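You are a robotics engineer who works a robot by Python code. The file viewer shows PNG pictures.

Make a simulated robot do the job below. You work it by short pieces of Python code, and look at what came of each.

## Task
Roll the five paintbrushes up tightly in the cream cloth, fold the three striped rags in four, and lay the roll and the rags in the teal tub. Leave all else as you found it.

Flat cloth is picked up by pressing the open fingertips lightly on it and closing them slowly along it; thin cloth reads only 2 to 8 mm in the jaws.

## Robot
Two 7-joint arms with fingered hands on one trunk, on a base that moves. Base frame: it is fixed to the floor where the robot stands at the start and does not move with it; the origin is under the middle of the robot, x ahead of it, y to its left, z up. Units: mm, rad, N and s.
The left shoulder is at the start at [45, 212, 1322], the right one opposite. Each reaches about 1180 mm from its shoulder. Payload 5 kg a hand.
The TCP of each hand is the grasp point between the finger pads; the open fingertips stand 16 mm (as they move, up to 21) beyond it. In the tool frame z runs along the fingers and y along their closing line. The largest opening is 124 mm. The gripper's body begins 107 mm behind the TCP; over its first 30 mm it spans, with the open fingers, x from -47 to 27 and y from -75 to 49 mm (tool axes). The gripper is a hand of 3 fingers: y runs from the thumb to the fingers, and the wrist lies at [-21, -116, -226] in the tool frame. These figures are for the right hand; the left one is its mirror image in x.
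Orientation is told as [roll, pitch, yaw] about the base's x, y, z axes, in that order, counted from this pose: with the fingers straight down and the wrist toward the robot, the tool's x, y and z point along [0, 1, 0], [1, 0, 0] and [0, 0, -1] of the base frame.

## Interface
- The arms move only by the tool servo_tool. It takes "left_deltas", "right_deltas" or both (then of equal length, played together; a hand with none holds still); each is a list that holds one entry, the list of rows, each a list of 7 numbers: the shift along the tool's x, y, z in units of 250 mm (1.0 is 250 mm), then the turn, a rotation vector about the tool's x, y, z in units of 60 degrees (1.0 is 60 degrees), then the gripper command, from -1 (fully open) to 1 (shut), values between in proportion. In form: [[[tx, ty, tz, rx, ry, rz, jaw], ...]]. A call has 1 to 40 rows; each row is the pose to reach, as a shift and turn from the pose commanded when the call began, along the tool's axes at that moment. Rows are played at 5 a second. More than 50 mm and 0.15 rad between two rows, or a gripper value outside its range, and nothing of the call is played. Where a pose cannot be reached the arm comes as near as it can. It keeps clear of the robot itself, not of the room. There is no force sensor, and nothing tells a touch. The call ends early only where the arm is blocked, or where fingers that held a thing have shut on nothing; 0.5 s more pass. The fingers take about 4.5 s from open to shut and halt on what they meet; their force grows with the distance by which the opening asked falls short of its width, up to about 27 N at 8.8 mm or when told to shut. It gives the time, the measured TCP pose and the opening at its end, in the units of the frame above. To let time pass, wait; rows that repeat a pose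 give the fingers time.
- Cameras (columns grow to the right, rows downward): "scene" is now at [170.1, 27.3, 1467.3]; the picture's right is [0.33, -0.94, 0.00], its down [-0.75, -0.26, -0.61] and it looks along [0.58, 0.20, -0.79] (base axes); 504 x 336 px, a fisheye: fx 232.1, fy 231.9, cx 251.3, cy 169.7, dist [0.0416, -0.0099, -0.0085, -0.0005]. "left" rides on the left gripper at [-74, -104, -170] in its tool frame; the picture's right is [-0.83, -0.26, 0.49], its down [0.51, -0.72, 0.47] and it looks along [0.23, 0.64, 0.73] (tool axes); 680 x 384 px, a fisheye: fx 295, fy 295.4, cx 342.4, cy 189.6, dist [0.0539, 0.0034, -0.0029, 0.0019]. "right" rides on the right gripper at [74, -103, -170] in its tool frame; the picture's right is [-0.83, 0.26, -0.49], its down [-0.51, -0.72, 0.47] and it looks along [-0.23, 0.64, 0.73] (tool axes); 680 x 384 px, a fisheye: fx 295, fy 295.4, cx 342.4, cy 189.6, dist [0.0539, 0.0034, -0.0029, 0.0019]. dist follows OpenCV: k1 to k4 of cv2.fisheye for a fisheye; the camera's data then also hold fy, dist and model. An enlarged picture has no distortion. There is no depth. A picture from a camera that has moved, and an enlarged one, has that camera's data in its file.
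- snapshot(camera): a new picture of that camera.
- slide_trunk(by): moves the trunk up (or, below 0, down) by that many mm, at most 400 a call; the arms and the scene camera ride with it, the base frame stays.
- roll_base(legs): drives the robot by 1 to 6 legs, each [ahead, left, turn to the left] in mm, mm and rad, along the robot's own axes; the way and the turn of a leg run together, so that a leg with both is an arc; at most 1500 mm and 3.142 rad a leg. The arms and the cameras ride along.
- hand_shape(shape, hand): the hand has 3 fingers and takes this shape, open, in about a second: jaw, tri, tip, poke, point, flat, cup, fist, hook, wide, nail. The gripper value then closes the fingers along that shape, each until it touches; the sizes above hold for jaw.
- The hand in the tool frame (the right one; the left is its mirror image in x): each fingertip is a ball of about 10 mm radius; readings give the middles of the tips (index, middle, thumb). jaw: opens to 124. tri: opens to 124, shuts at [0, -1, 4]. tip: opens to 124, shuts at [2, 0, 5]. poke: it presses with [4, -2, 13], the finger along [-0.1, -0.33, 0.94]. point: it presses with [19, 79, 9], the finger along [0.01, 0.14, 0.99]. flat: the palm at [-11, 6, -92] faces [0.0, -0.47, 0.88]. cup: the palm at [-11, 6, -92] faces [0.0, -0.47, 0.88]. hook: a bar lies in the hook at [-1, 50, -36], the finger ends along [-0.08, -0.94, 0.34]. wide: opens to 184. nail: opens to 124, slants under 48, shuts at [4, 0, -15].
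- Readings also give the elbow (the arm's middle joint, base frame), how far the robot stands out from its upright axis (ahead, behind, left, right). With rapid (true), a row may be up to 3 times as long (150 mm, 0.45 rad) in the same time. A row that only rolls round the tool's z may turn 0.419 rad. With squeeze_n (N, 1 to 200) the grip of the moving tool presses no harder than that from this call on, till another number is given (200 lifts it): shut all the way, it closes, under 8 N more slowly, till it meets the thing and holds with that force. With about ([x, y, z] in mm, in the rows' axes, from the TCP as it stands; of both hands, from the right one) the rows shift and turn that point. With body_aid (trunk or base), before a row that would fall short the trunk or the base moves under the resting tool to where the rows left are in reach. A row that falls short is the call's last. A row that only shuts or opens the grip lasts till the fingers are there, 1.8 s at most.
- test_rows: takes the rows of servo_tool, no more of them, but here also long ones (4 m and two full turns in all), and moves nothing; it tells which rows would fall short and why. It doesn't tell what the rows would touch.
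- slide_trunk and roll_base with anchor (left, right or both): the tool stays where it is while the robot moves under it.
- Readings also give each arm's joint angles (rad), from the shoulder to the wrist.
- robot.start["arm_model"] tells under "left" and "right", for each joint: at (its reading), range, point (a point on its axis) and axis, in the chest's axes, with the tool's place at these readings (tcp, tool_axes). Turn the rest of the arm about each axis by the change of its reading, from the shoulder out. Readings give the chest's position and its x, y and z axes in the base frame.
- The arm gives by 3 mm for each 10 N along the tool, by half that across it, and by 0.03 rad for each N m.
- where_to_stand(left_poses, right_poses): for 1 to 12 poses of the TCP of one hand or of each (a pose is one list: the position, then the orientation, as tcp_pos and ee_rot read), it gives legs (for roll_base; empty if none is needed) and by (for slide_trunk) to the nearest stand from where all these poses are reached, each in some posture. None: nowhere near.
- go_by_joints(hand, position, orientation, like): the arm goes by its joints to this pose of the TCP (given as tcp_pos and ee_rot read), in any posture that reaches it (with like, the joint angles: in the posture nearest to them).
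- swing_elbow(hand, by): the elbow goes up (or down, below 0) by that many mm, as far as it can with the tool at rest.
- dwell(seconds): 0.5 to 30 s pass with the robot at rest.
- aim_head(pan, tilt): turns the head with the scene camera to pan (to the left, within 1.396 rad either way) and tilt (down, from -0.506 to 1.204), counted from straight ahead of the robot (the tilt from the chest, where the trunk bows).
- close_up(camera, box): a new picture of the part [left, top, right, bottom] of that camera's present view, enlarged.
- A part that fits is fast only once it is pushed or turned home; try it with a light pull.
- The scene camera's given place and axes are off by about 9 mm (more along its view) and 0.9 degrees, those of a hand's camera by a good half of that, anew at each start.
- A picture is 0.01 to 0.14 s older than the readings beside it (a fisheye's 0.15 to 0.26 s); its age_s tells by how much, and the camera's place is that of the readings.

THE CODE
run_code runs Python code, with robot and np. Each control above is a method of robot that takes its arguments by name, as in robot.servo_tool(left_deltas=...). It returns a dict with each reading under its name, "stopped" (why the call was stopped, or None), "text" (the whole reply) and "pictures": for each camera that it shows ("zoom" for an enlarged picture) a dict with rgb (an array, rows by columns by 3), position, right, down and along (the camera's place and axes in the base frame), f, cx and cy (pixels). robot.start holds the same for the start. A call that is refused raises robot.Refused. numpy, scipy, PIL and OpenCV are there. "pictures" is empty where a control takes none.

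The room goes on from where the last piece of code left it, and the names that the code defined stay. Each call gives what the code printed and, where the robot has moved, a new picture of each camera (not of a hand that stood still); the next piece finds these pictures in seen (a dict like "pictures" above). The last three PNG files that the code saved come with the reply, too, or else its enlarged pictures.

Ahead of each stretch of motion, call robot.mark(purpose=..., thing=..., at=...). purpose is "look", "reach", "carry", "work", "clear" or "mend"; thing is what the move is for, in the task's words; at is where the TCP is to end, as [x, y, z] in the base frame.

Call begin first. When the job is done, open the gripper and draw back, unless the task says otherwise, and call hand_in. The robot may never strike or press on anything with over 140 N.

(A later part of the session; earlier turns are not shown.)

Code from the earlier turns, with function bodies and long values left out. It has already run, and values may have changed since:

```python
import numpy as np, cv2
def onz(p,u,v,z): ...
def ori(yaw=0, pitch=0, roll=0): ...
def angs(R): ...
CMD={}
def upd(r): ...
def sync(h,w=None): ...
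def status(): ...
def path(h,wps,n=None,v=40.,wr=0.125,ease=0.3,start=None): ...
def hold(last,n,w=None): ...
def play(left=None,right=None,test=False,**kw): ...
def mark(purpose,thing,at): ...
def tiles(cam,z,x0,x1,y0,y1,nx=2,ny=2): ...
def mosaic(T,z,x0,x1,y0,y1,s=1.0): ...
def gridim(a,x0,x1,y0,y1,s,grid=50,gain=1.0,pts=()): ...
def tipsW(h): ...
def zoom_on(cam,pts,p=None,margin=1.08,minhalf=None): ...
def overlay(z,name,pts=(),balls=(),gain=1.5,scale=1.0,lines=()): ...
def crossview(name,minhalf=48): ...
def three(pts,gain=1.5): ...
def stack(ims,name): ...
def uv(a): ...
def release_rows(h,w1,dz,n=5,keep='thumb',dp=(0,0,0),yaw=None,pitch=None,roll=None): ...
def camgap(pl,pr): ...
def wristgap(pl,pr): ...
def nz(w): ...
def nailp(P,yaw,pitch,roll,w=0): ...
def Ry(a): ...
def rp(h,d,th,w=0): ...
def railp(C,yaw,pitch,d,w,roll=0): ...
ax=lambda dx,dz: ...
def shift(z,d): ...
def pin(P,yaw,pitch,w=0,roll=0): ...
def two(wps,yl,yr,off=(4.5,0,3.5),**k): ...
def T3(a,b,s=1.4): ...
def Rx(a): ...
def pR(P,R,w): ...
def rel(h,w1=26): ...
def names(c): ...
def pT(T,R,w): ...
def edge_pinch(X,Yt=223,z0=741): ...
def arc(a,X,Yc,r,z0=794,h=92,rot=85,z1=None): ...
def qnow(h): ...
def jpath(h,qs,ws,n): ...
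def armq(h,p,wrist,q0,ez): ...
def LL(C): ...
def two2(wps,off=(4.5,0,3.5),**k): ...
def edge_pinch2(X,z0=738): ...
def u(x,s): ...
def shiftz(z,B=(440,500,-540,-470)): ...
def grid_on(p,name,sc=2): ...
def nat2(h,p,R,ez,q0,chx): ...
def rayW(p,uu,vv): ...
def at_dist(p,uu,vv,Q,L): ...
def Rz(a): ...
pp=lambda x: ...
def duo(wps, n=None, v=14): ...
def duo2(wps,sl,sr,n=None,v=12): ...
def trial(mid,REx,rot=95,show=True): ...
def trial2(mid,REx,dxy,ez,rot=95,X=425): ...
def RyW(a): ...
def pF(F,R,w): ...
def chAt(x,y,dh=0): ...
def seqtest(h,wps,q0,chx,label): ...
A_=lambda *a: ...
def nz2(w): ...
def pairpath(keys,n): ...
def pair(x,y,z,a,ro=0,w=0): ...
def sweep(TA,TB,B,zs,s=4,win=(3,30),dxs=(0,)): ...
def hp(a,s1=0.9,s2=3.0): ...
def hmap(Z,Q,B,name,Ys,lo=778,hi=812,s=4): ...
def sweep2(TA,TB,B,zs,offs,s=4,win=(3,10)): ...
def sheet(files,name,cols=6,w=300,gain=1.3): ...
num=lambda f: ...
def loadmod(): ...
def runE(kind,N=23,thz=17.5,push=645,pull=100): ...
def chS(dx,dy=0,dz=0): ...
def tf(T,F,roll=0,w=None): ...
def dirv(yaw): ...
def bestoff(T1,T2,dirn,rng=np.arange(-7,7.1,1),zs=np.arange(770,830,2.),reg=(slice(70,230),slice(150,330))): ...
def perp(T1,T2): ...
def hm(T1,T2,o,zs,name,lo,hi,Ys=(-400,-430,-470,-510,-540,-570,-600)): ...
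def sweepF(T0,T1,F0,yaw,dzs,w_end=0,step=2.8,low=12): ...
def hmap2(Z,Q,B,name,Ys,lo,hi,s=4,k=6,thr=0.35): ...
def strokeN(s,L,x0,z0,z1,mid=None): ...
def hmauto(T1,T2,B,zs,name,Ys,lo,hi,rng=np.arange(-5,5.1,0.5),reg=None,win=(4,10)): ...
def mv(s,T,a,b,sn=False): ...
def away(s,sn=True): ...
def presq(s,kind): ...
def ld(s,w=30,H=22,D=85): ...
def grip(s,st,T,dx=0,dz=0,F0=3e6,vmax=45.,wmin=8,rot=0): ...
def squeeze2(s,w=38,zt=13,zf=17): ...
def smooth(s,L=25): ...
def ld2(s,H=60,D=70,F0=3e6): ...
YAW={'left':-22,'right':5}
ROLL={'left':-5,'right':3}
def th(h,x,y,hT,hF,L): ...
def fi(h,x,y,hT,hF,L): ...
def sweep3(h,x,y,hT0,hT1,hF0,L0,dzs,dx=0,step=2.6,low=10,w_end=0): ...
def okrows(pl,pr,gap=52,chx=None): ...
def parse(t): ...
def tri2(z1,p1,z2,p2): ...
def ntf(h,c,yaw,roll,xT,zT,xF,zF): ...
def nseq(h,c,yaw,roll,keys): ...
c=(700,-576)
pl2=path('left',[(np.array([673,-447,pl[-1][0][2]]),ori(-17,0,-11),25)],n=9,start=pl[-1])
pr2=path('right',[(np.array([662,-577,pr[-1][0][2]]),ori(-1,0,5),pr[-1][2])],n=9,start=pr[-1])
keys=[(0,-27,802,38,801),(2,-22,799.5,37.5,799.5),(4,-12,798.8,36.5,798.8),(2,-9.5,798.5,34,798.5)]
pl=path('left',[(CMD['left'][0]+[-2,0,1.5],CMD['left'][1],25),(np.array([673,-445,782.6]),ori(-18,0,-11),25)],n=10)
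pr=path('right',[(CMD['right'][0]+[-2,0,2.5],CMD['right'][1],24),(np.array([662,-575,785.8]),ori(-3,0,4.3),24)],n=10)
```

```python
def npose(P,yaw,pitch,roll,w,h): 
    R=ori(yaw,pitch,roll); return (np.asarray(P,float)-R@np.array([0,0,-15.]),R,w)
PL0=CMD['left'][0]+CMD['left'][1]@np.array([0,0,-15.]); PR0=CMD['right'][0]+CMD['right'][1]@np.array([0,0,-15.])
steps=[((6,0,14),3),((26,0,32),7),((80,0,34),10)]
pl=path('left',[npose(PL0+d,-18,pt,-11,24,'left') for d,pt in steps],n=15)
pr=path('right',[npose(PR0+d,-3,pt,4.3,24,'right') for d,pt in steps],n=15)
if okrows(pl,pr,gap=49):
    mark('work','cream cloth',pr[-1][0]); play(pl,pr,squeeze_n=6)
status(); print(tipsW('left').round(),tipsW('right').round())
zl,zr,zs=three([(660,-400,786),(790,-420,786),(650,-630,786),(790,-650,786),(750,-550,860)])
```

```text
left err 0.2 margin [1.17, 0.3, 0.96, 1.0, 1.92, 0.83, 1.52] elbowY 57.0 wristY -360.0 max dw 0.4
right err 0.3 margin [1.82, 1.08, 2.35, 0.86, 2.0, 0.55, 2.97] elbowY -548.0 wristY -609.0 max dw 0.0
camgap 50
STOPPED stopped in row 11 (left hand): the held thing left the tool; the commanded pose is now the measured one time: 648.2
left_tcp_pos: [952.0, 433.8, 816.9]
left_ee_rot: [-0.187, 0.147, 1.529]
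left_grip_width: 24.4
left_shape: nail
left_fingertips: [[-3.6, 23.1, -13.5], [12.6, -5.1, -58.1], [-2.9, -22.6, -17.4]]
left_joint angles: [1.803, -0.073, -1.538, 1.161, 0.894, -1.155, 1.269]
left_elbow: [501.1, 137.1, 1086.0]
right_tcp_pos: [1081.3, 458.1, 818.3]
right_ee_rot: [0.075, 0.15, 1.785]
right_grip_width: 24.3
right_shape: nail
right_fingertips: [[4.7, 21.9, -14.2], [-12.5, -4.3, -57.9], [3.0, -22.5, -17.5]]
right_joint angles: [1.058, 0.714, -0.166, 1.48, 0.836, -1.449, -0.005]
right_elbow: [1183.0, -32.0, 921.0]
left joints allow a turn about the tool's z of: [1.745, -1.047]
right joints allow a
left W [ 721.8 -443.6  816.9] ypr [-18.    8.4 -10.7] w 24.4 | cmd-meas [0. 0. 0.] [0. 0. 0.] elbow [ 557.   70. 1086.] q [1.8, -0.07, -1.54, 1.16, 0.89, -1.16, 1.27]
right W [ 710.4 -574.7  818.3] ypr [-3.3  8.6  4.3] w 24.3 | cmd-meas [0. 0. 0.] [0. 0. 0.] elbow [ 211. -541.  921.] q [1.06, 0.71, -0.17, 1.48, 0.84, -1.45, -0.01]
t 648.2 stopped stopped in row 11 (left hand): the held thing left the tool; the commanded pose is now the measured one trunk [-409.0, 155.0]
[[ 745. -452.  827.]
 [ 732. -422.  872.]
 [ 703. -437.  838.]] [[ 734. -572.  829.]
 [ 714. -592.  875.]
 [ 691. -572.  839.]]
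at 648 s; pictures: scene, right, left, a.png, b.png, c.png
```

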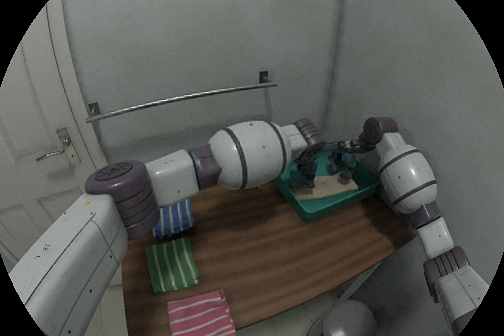

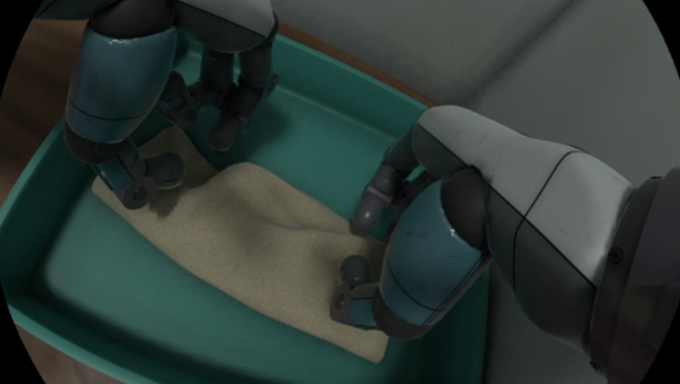

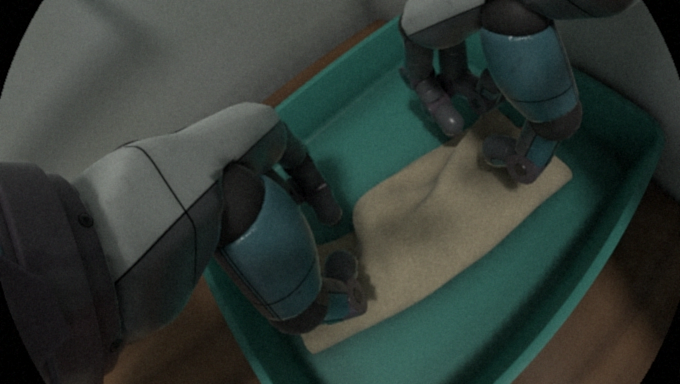

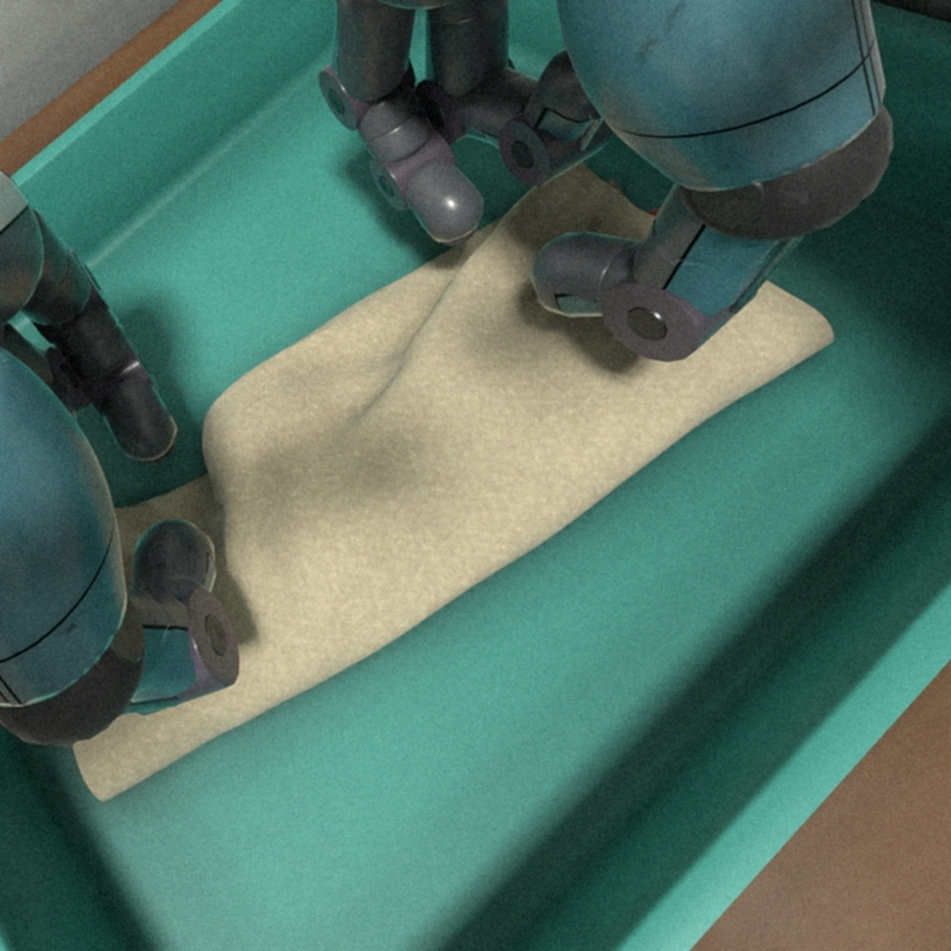

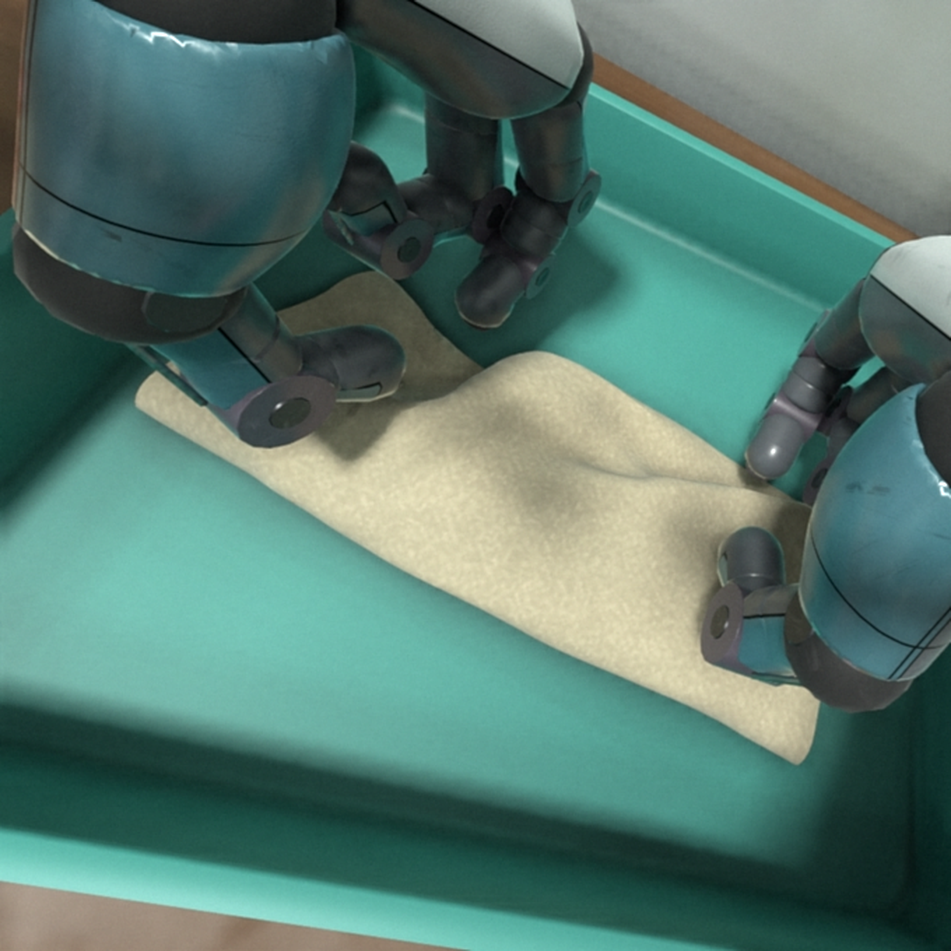

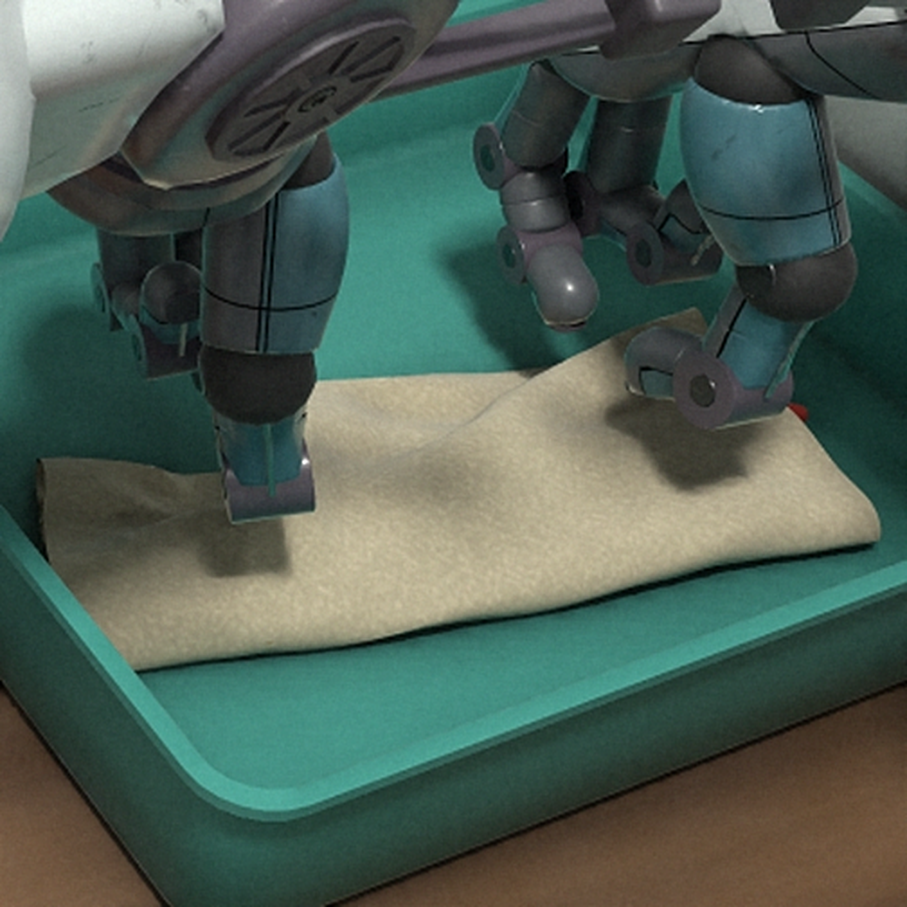

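```python
sync('left',24); sync('right',24)
print('near',[onz(zr,u(a,1.4),u(b,1.4),791).round()[:2].tolist() for a,b in [(137,405),(300,510),(450,600),(650,690),(800,765)]])
print('near',[onz(zs,u(a,1.8),u(b,1.8),789).round()[:2].tolist() for a,b in [(135,670),(400,635),(700,565),(880,542)]])
print('far',[onz(zs,u(a,1.8),u(b,1.8),803).round()[:2].tolist() for a,b in [(38,458),(200,472),(330,380),(530,372),(697,307)]])
print('red',tri2(zl,(u(655,1.4),u(213,1.4)),zs,(u(800,1.8),u(410,1.8))).round(), onz(zs,u(806,1.8),u(410,1.8),797).round())
B=(630,780,-660,-370)
TR=tiles('right',805,*B,2,3); TL=tiles('left',805,*B,2,3); TS=tiles('scene',805,*B,1,2)
Z2,Q2=hmauto(TR,TL,B,np.arange(775,835,1.),'b.png',[-460,-490,-520,-550,-580],775,835,rng=np.arange(-4,4.1,.5))
stack([gridim(mosaic(T_,800,*B,4),*B,4,grid=20,gain=1.5) for T_ in (TR,TS)],'c.png')
```

```text
near [[679.0, -379.0], [666.0, -435.0], [656.0, -490.0], [649.0, -565.0], [642.0, -628.0]]
near [[670.0, -387.0], [655.0, -466.0], [648.0, -567.0], [636.0, -624.0]]
far [[745.0, -395.0], [723.0, -438.0], [745.0, -498.0], [726.0, -560.0], [734.0, -630.0]]
red [ 709. -656.  769.] [ 686. -635.  797.]
offset -0.5 0.73
at 648 s; pictures: b.png, c.png
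```

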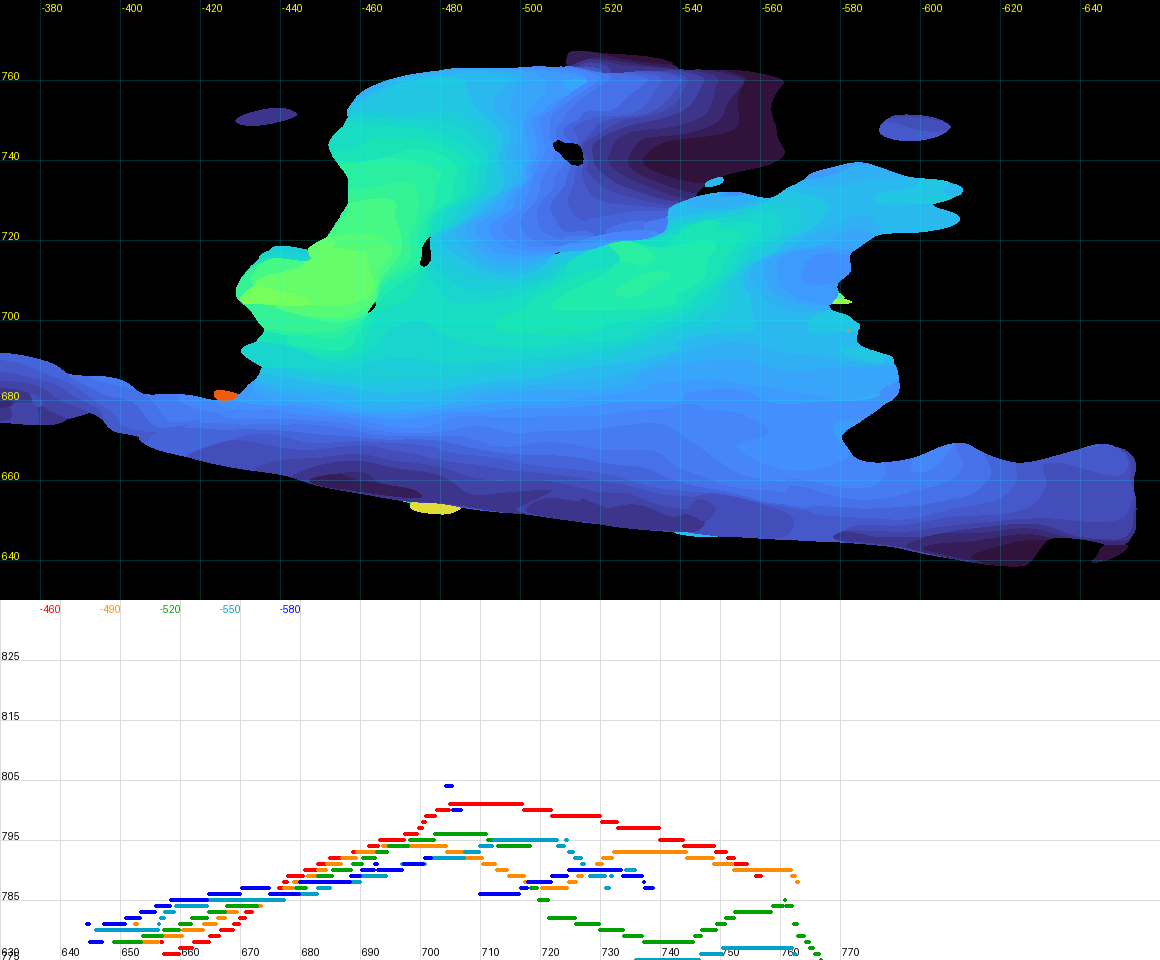

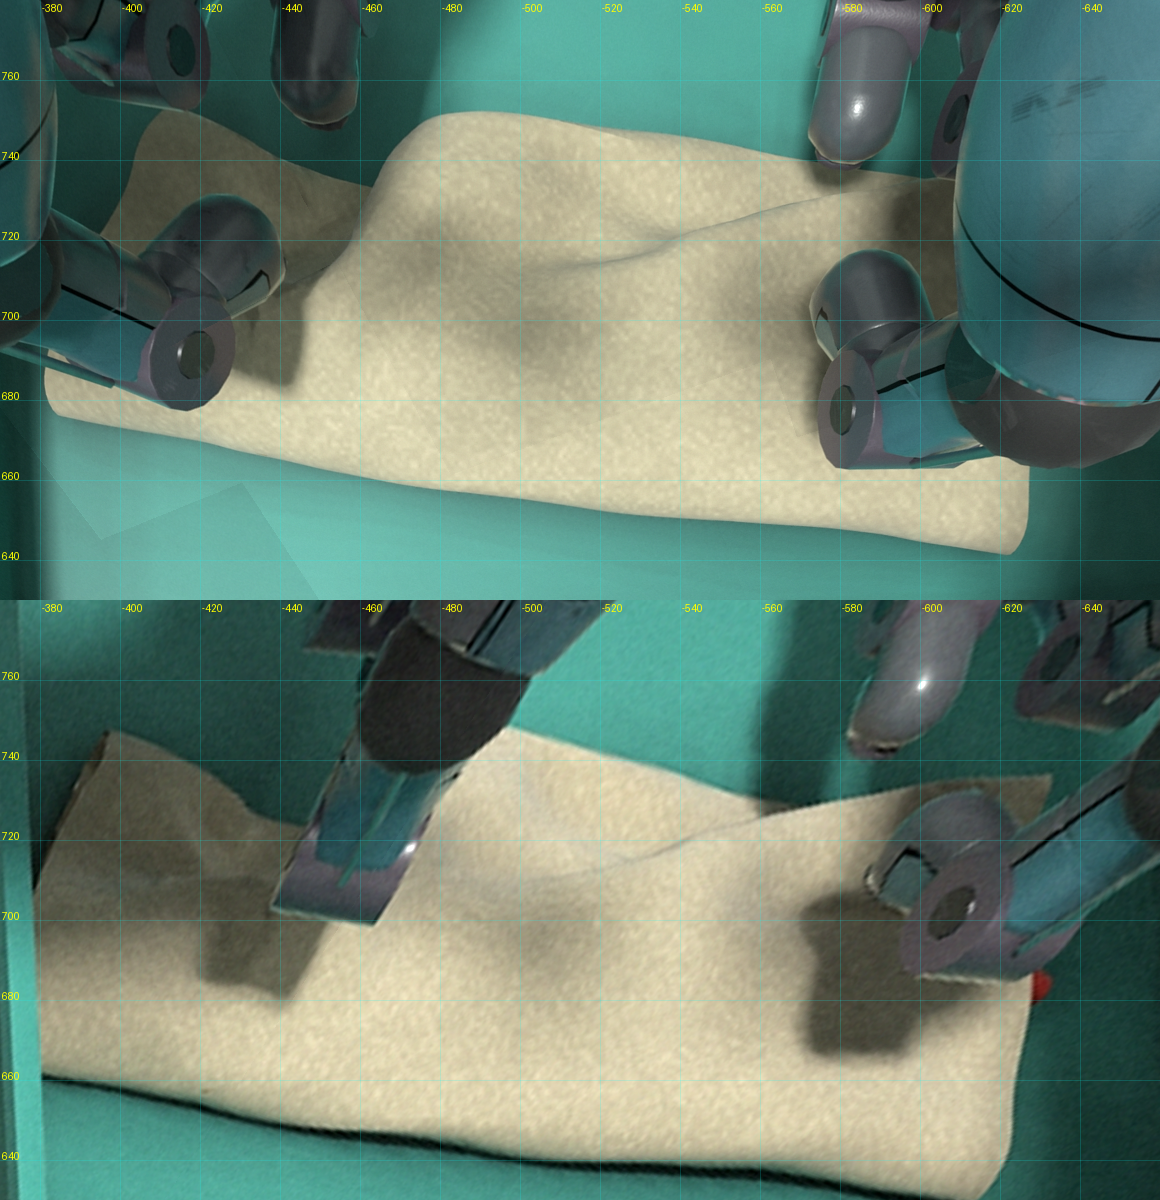

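```python
overlay(zoom_on('right',[[735,-500,798]],minhalf=70),'a.png',gain=1.5,scale=1.4)
overlay(zoom_on('left',[[725,-560,798]],minhalf=60),'b.png',gain=1.6,scale=1.4)
r=robot.snapshot(camera='scene'); s_=r['pictures']['scene']
overlay(zoom_on('scene',[[710,-420,798],[735,-470,798]],margin=1.6),'c.png',gain=1.9,scale=1.8)
```

```text
at 648 s; pictures: a.png, b.png, c.png
```

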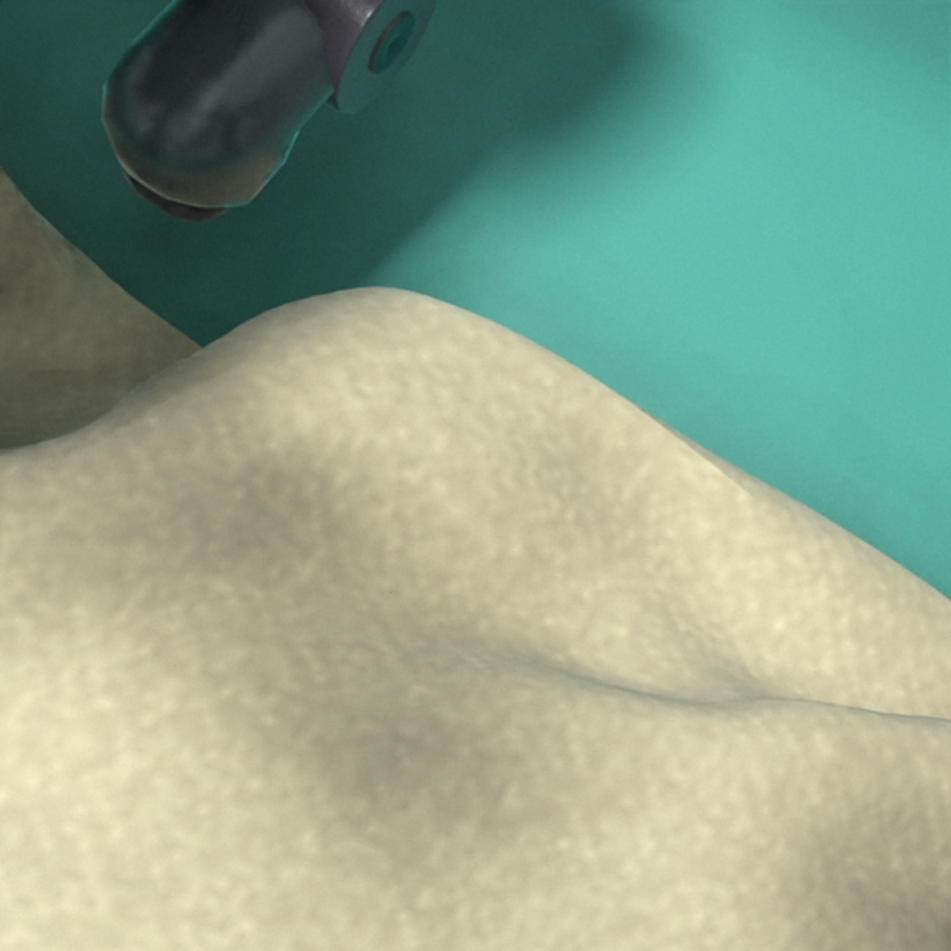

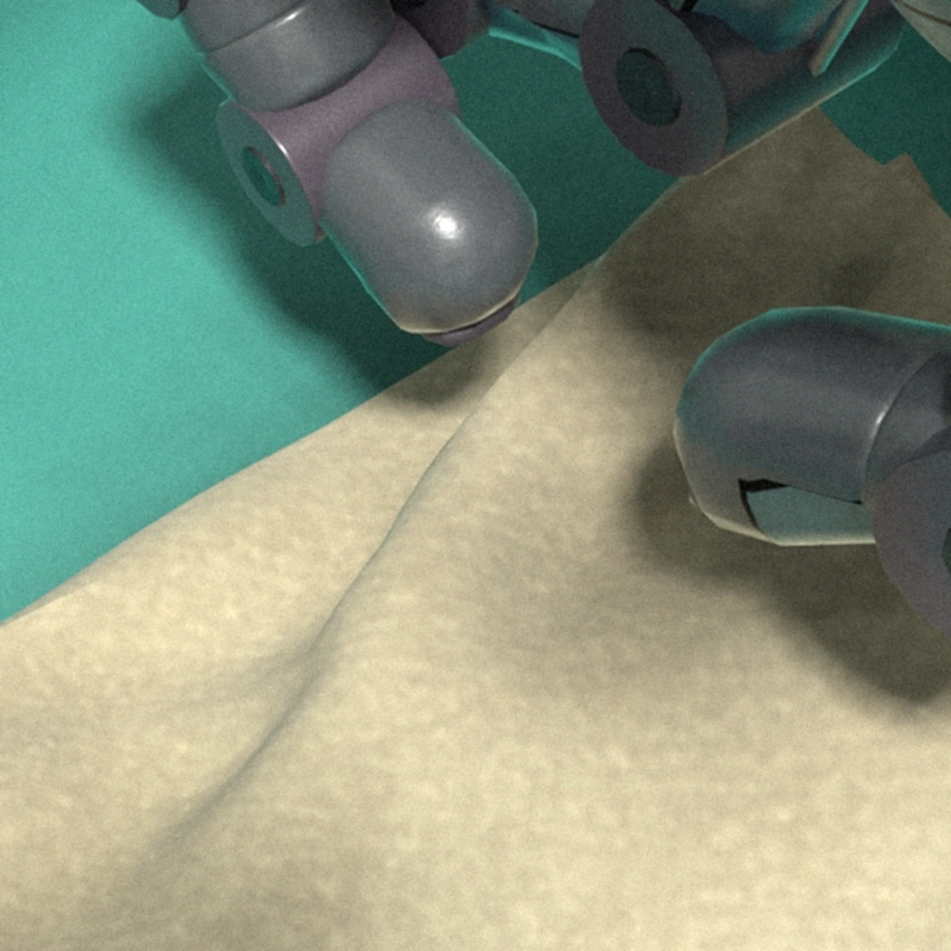

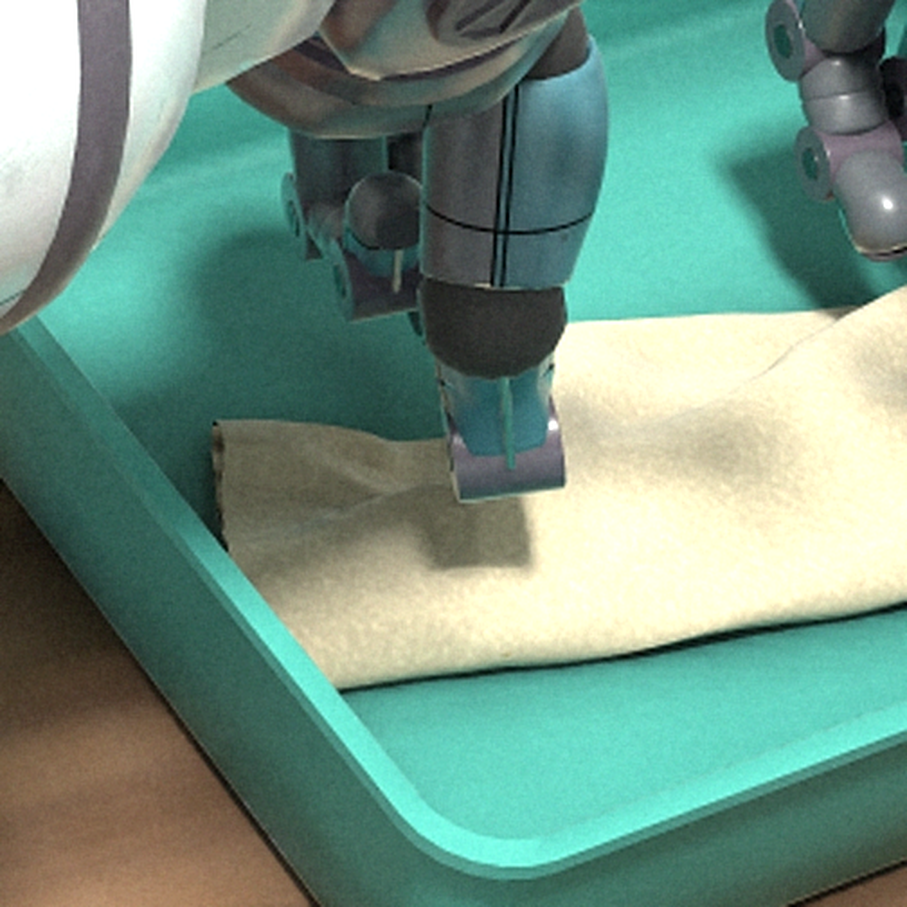

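```python
YAW.update(left=-22,right=-4); ROLL.update(left=-9,right=1)
aL=th('left',722,-464,55,50,52); aR=th('right',713,-595,55,50,44)
dL=th('left',722,-464,27,14,52); dR=th('right',713,-595,27,13,44)
sL=sweep3('left',722,-464,27,27,14,52,4,low=10); sR=sweep3('right',713,-595,27,27,13,44,4,low=6)
pl=path('left',[(aL[0]+[0,0,8],aL[1],40)],n=4); pr=path('right',[(aR[0]+[0,0,8],aR[1],40)],n=4)
print(okrows(pl+[aL,dL]+sL,pr+[aR,dR]+sR,gap=49))
```

```text
left err 0.2 margin [1.12, 0.15, 1.03, 0.73, 1.75, 0.85, 1.76] elbowY -7.0 wristY -402.0 max dw 7.8
right err 0.2 margin [1.71, 1.07, 2.26, 1.04, 2.04, 0.43, 2.93] elbowY -544.0 wristY -619.0 max dw 15.7
camgap 28
False
at 648 s; pictures: none, as the robot has not moved
```

```python
def mk(yl,rl,yr,rr,YL=-460,YR=-595):
    YAW.update(left=yl,right=yr); ROLL.update(left=rl,right=rr)
    xl=722+ (yl+22)*-0.0
    aL=th('left',722,YL,55,44,52); aR=th('right',713,YR,55,43,44)
    dL=th('left',722,YL,27,14,52); dR=th('right',713,YR,27,13,44)
    sL=sweep3('left',722,YL,27,27,14,52,4,low=10); sR=sweep3('right',713,YR,27,27,13,44,4,low=6)
    n=max(len(sL),len(sR)); sL+=hold(sL[-1],n-len(sL)); sR+=hold(sR[-1],n-len(sR))
    return [aL,dL]+sL,[aR,dR]+sR
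import io,contextlib
for yl,rl,yr,rr,YL,YR in [(-25,-14,-6,1,-458,-595),(-30,-14,-6,1,-455,-595),(-28,-16,-4,0,-456,-592),(-28,-16,-8,2,-456,-595),(-25,-18,-4,-1,-458,-595),(-32,-12,-2,0,-454,-590)]:
    L_,R_=mk(yl,rl,yr,rr,YL,YR)
    f=io.StringIO()
    with contextlib.redirect_stdout(f): ok=okrows(L_,R_,gap=49)
    t=f.getvalue().split('\n'); print((yl,rl,yr,rr,YL,YR),ok,t[0][:60],'|',t[1].split('elbowY')[1][:26],t[2],[np.round(angs(L_[k][1])[1]) for k in (1,-1)],[np.round(angs(R_[k][1])[1]) for k in (1,-1)])
```

```text
(-25, -14, -6, 1, -458, -595) False left err 0.2 margin [1.15, 0.21, 1.07, 0.79, 1.72, 0.9, 1.96 |  -541.0 wristY -619.0 max  camgap 48 [np.float64(14.0), np.float64(12.0)] [np.float64(18.0), np.float64(12.0)]
(-30, -14, -6, 1, -455, -595) False left err 0.2 margin [1.15, 0.2, 1.07, 0.77, 1.67, 0.91, 2.08 |  -541.0 wristY -619.0 max  camgap 55 [np.float64(14.0), np.float64(12.0)] [np.float64(18.0), np.float64(12.0)]
(-28, -16, -4, 0, -456, -592) False left err 0.2 margin [1.16, 0.22, 1.08, 0.8, 1.68, 0.92, 2.03 |  -542.0 wristY -612.0 max  camgap 52 [np.float64(14.0), np.float64(12.0)] [np.float64(18.0), np.float64(12.0)]
(-28, -16, -8, 2, -456, -595) False left err 0.2 margin [1.16, 0.22, 1.08, 0.8, 1.68, 0.92, 2.03 |  -540.0 wristY -622.0 max  camgap 60 [np.float64(14.0), np.float64(12.0)] [np.float64(18.0), np.float64(12.0)]
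(-25, -18, -4, -1, -458, -595) True left err 0.2 margin [1.17, 0.24, 1.09, 0.83, 1.7, 0.93, 1.95 |  -543.0 wristY -611.0 max  camgap 54 [np.float64(14.0), np.float64(12.0)] [np.float64(18.0), np.float64(12.0)]
(-32, -12, -2, 0, -454, -590) False left err 0.2 margin [1.14, 0.19, 1.06, 0.75, 1.66, 0.9, 2.13 |  -542.0 wristY -611.0 max  camgap 45 [np.float64(14.0), np.float64(12.0)] [np.float64(18.0), np.float64(12.0)]
at 648 s; pictures: none, as the robot has not moved
```

```python
YAW.update(left=-29,right=-4); ROLL.update(left=-15,right=-1)
aL=th('left',724,-456,56,46,52); aR=th('right',713,-595,56,44,44)
dL=th('left',724,-456,28,15,52); dR=th('right',713,-595,27,13,44)
pl=path('left',[(aL[0]+[-4,0,16],aL[1],45)],n=4); pr=path('right',[(aR[0]+[0,0,16],aR[1],45)],n=4)
if okrows(pl+[aL,dL],pr+[aR,dR],gap=49):
    mark('reach','cream cloth',dL[0]); play(pl,pr,squeeze_n=200)
    for h in ('left','right'):
        r=robot.hand_shape(shape='jaw',hand=h); upd(r)
    sync('left',120); sync('right',120)
    pl=path('left',[tuple(aL)],n=17,ease=0); pr=path('right',[tuple(aR)],n=17,ease=0)
    if okrows(pl,pr,gap=49): play(pl,pr)
status(); print(tipsW('left').round(),tipsW('right').round())
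zl,zr,zs=three([(660,-400,786),(770,-420,786),(650,-630,786),(770,-650,786),(730,-550,850)])
```

```text
left err 0.2 margin [1.14, 0.23, 1.04, 0.82, 1.72, 0.87, 1.8] elbowY 27.0 wristY -369.0 max dw 12.0
right err 0.2 margin [1.71, 1.08, 2.26, 1.06, 2.04, 0.43, 2.94] elbowY -542.0 wristY -611.0 max dw 19.4
camgap 52
left err 0.0 margin [1.12, 0.27, 1.08, 0.92, 1.74, 0.95, 2.07] elbowY 45.0 wristY -364.0 max dw 5.1
right err 0.0 margin [1.72, 1.09, 2.28, 1.17, 2.09, 0.43, 2.95] elbowY -541.0 wristY -611.0 max dw 5.6
camgap 58
left W [ 748.2 -468.9  838.7] ypr [-29.3  10.8 -15.4] w 33.4 | cmd-meas [-0.2  0.9 -0.2] [ 0.4 -0.1  0.2] elbow [ 551.   44. 1098.] q [1.82, -0.13, -1.48, 0.95, 1.12, -1.03, 0.9]
right W [ 736.1 -597.1  839.6] ypr [-4.1 15.2 -0.8] w 28.6 | cmd-meas [0.  0.5 0.6] [-0.2  0.1  0.1] elbow [ 266. -539.  957.] q [1.24, 0.69, -0.28, 1.33, 0.76, -1.55, -0.05]
t 656.0 stopped None trunk [-409.0, 155.0]
[[ 762. -486.  834.]
 [ 774. -468.  827.]
 [ 728. -458.  841.]] [[ 755. -591.  829.]
 [ 754. -615.  831.]
 [ 712. -595.  843.]]
at 656 s; pictures: scene, right, left, a.png, b.png, c.png
```

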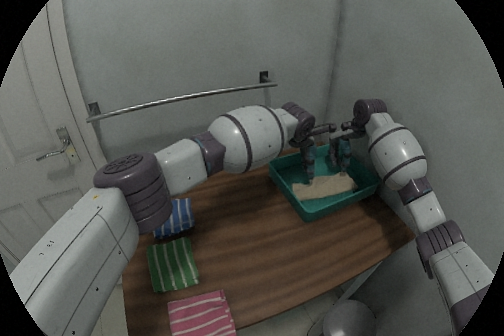

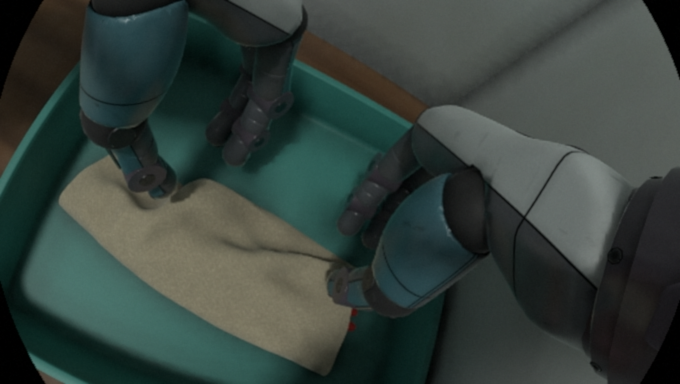

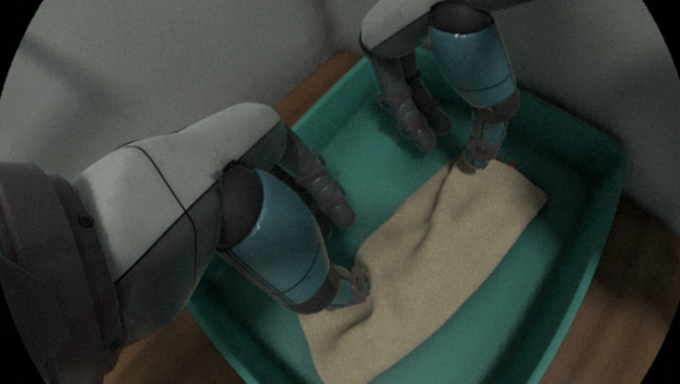

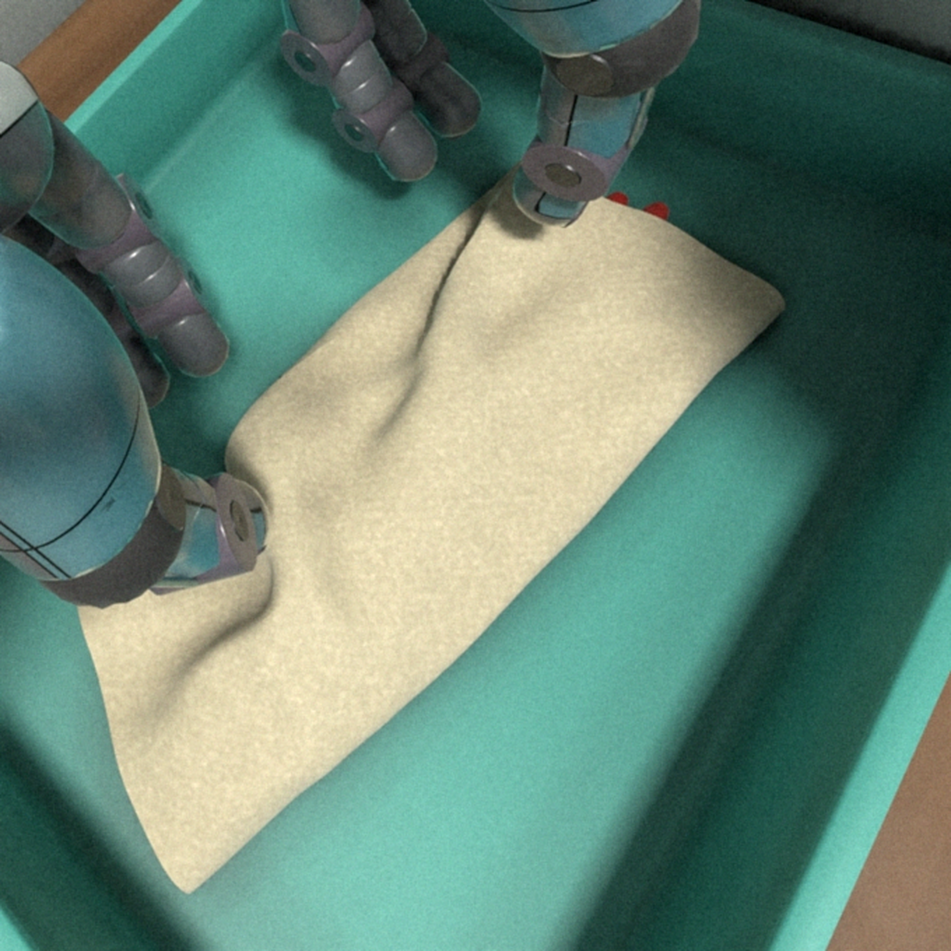

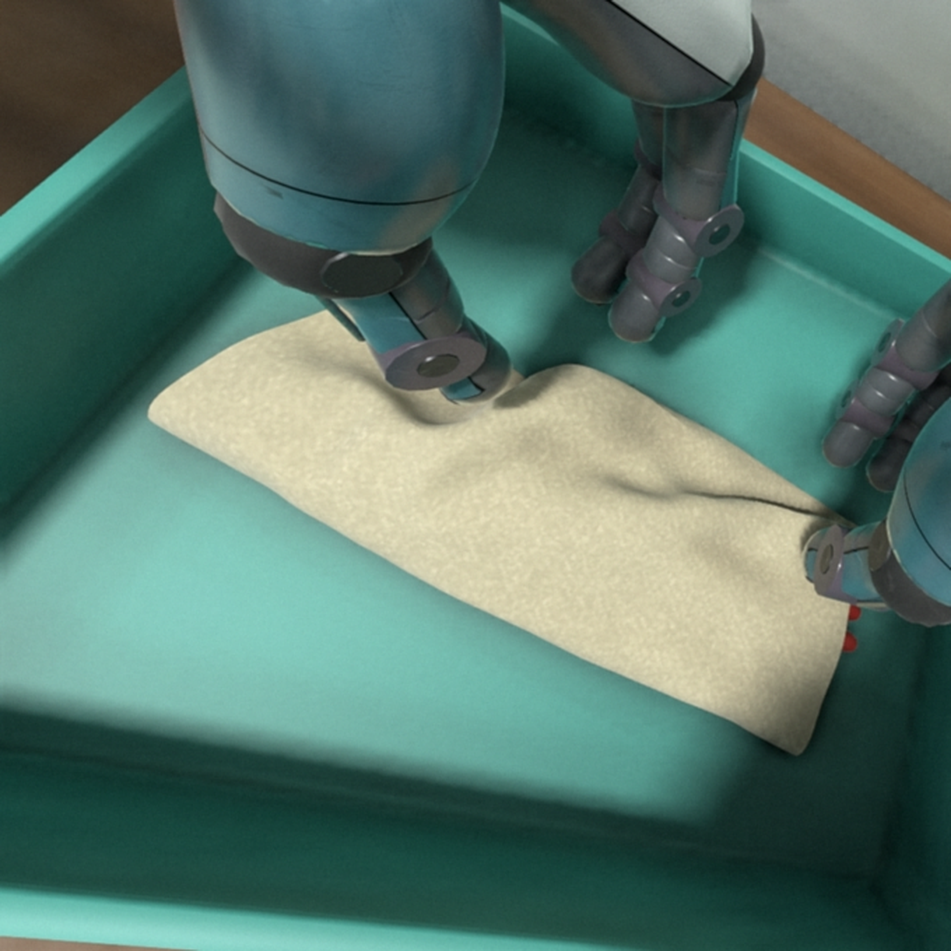

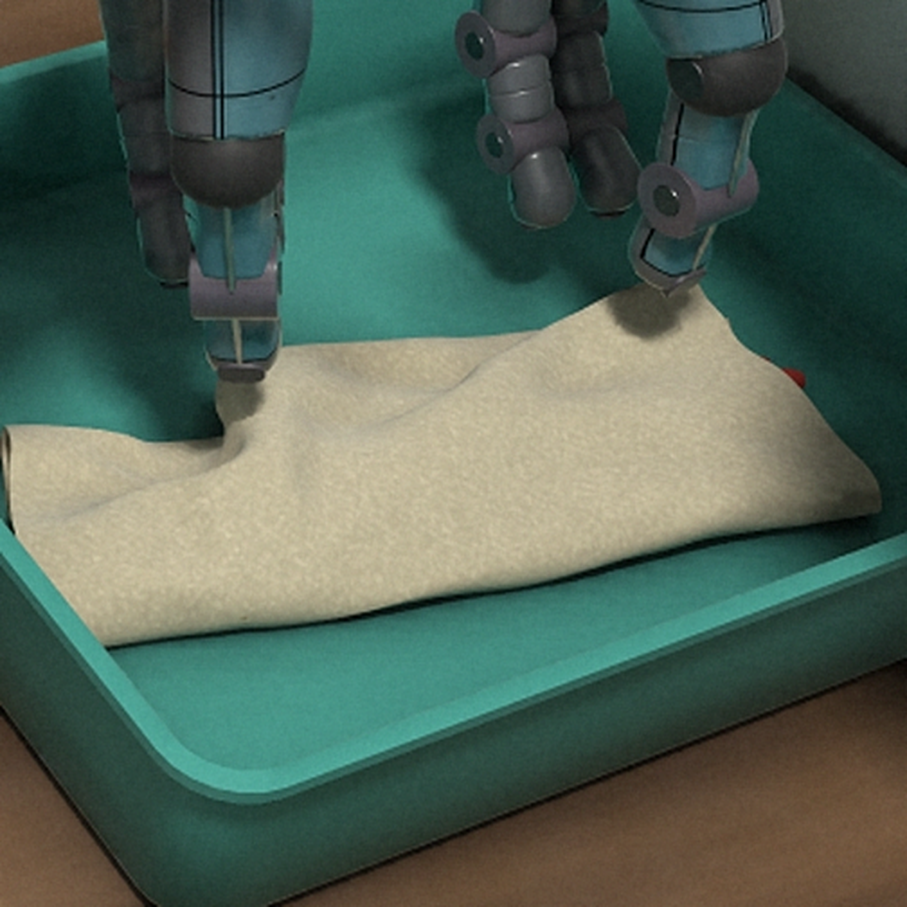

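```python
B=(670,780,-660,-400)
TR=tiles('right',805,*B,1,3); TL=tiles('left',805,*B,1,3); TS=tiles('scene',805,*B,1,2)
Z2,Q2=hmauto(TR,TL,B,np.arange(775,835,1.),'b.png',[-470,-485,-500,-560,-580],775,835,rng=np.arange(-4,4.1,.5))
stack([gridim(mosaic(T_,803,*B,4),*B,4,grid=20,gain=1.5) for T_ in (TR,TL,TS)],'c.png')
```

```text
offset -0.5 0.76
at 656 s; pictures: b.png, c.png
```

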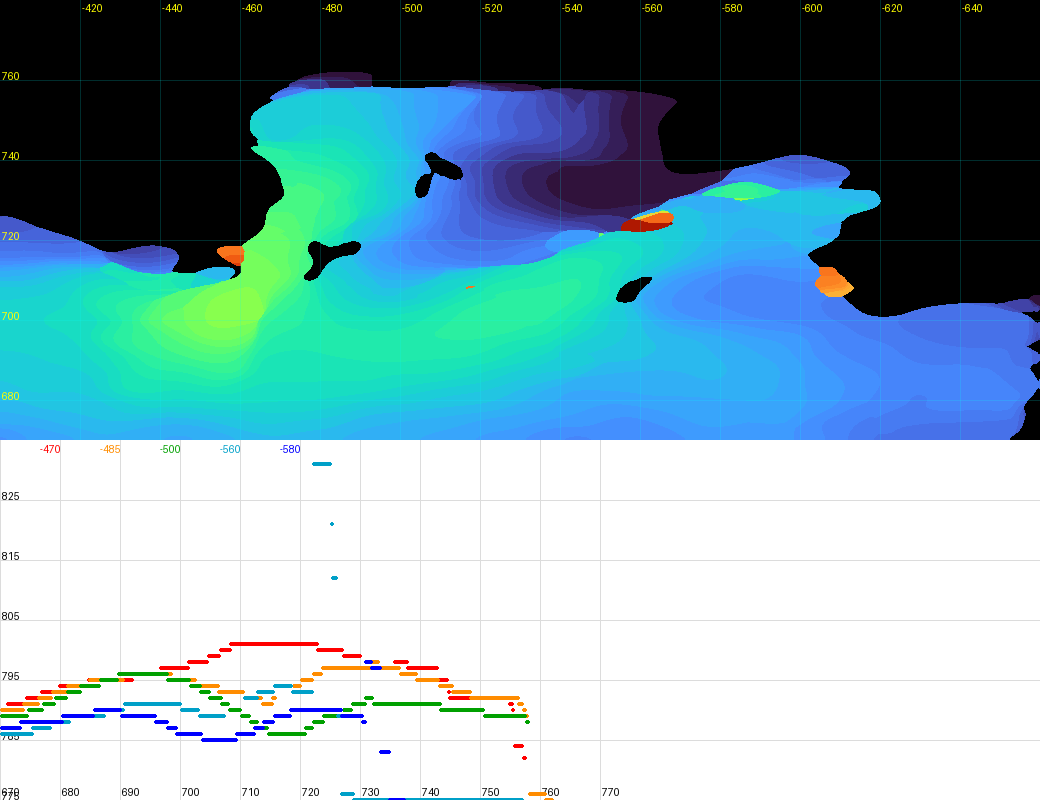

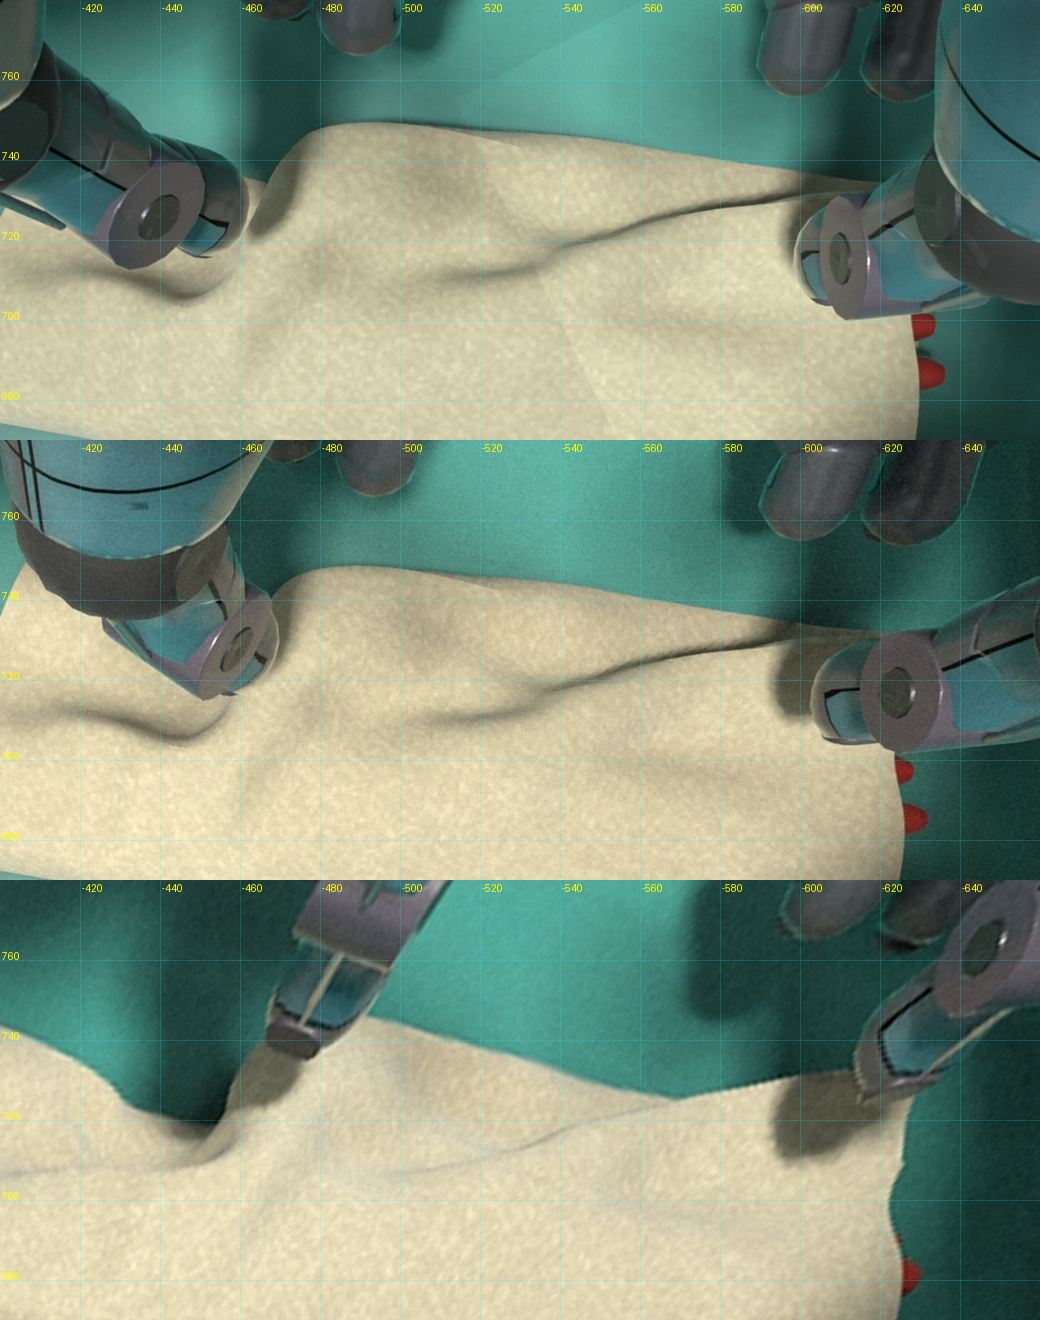

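```python
YAW.update(left=-30,right=-4); ROLL.update(left=-15,right=-1)
dL=th('left',720,-461,28,15,53); dR=th('right',711,-595,22,12.5,46)
sL=sweep3('left',720,-461,28,27,15,53,4,low=12); sR=sweep3('right',711,-595,22,22,12.5,46,3,low=10)
pl=path('left',[tuple(dL)],n=5)+sL; pr=path('right',[tuple(dR)],n=5)+sR
n=max(len(pl),len(pr))+2; pl+=hold(pl[-1],n-len(pl)); pr+=hold(pr[-1],n-len(pr))
if okrows(pl,pr,gap=47):
    play(pl,pr,squeeze_n=200)
status(); print(tipsW('left').round(),tipsW('right').round())
crossview('a.png',55)
```

```text
left err 0.2 margin [1.15, 0.2, 1.07, 0.77, 1.66, 0.93, 2.08] elbowY 14.0 wristY -378.0 max dw 2.8
right err 0.2 margin [1.74, 1.09, 2.28, 1.07, 2.09, 0.47, 2.95] elbowY -543.0 wristY -610.0 max dw 2.5
camgap 48
left W [ 729.6 -465.3  812.6] ypr [-30.2  11.6 -15.1] w 0.0 | cmd-meas [ 0.2 -0.1 -0.1] [ 0.  -0.1  0.2] elbow [ 550.   51. 1085.] q [1.8, -0.12, -1.5, 0.99, 1.11, -1.02, 0.92]
right W [ 721.6 -596.   810.4] ypr [-4.1  8.7 -1. ] w 3.3 | cmd-meas [-0.1  0.3  0.4] [ 0.  -0.1  0.1] elbow [ 220. -542.  928.] q [1.09, 0.72, -0.22, 1.44, 0.77, -1.42, -0.03]
t 660.5 stopped None trunk [-409.0, 155.0]
[[ 729. -477.  808.]
 [ 738. -455.  803.]
 [ 723. -462.  811.]] [[ 732. -589.  804.]
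 [ 727. -612.  806.]
 [ 719. -595.  811.]]
at 661 s; pictures: scene, right, left, a.png
```

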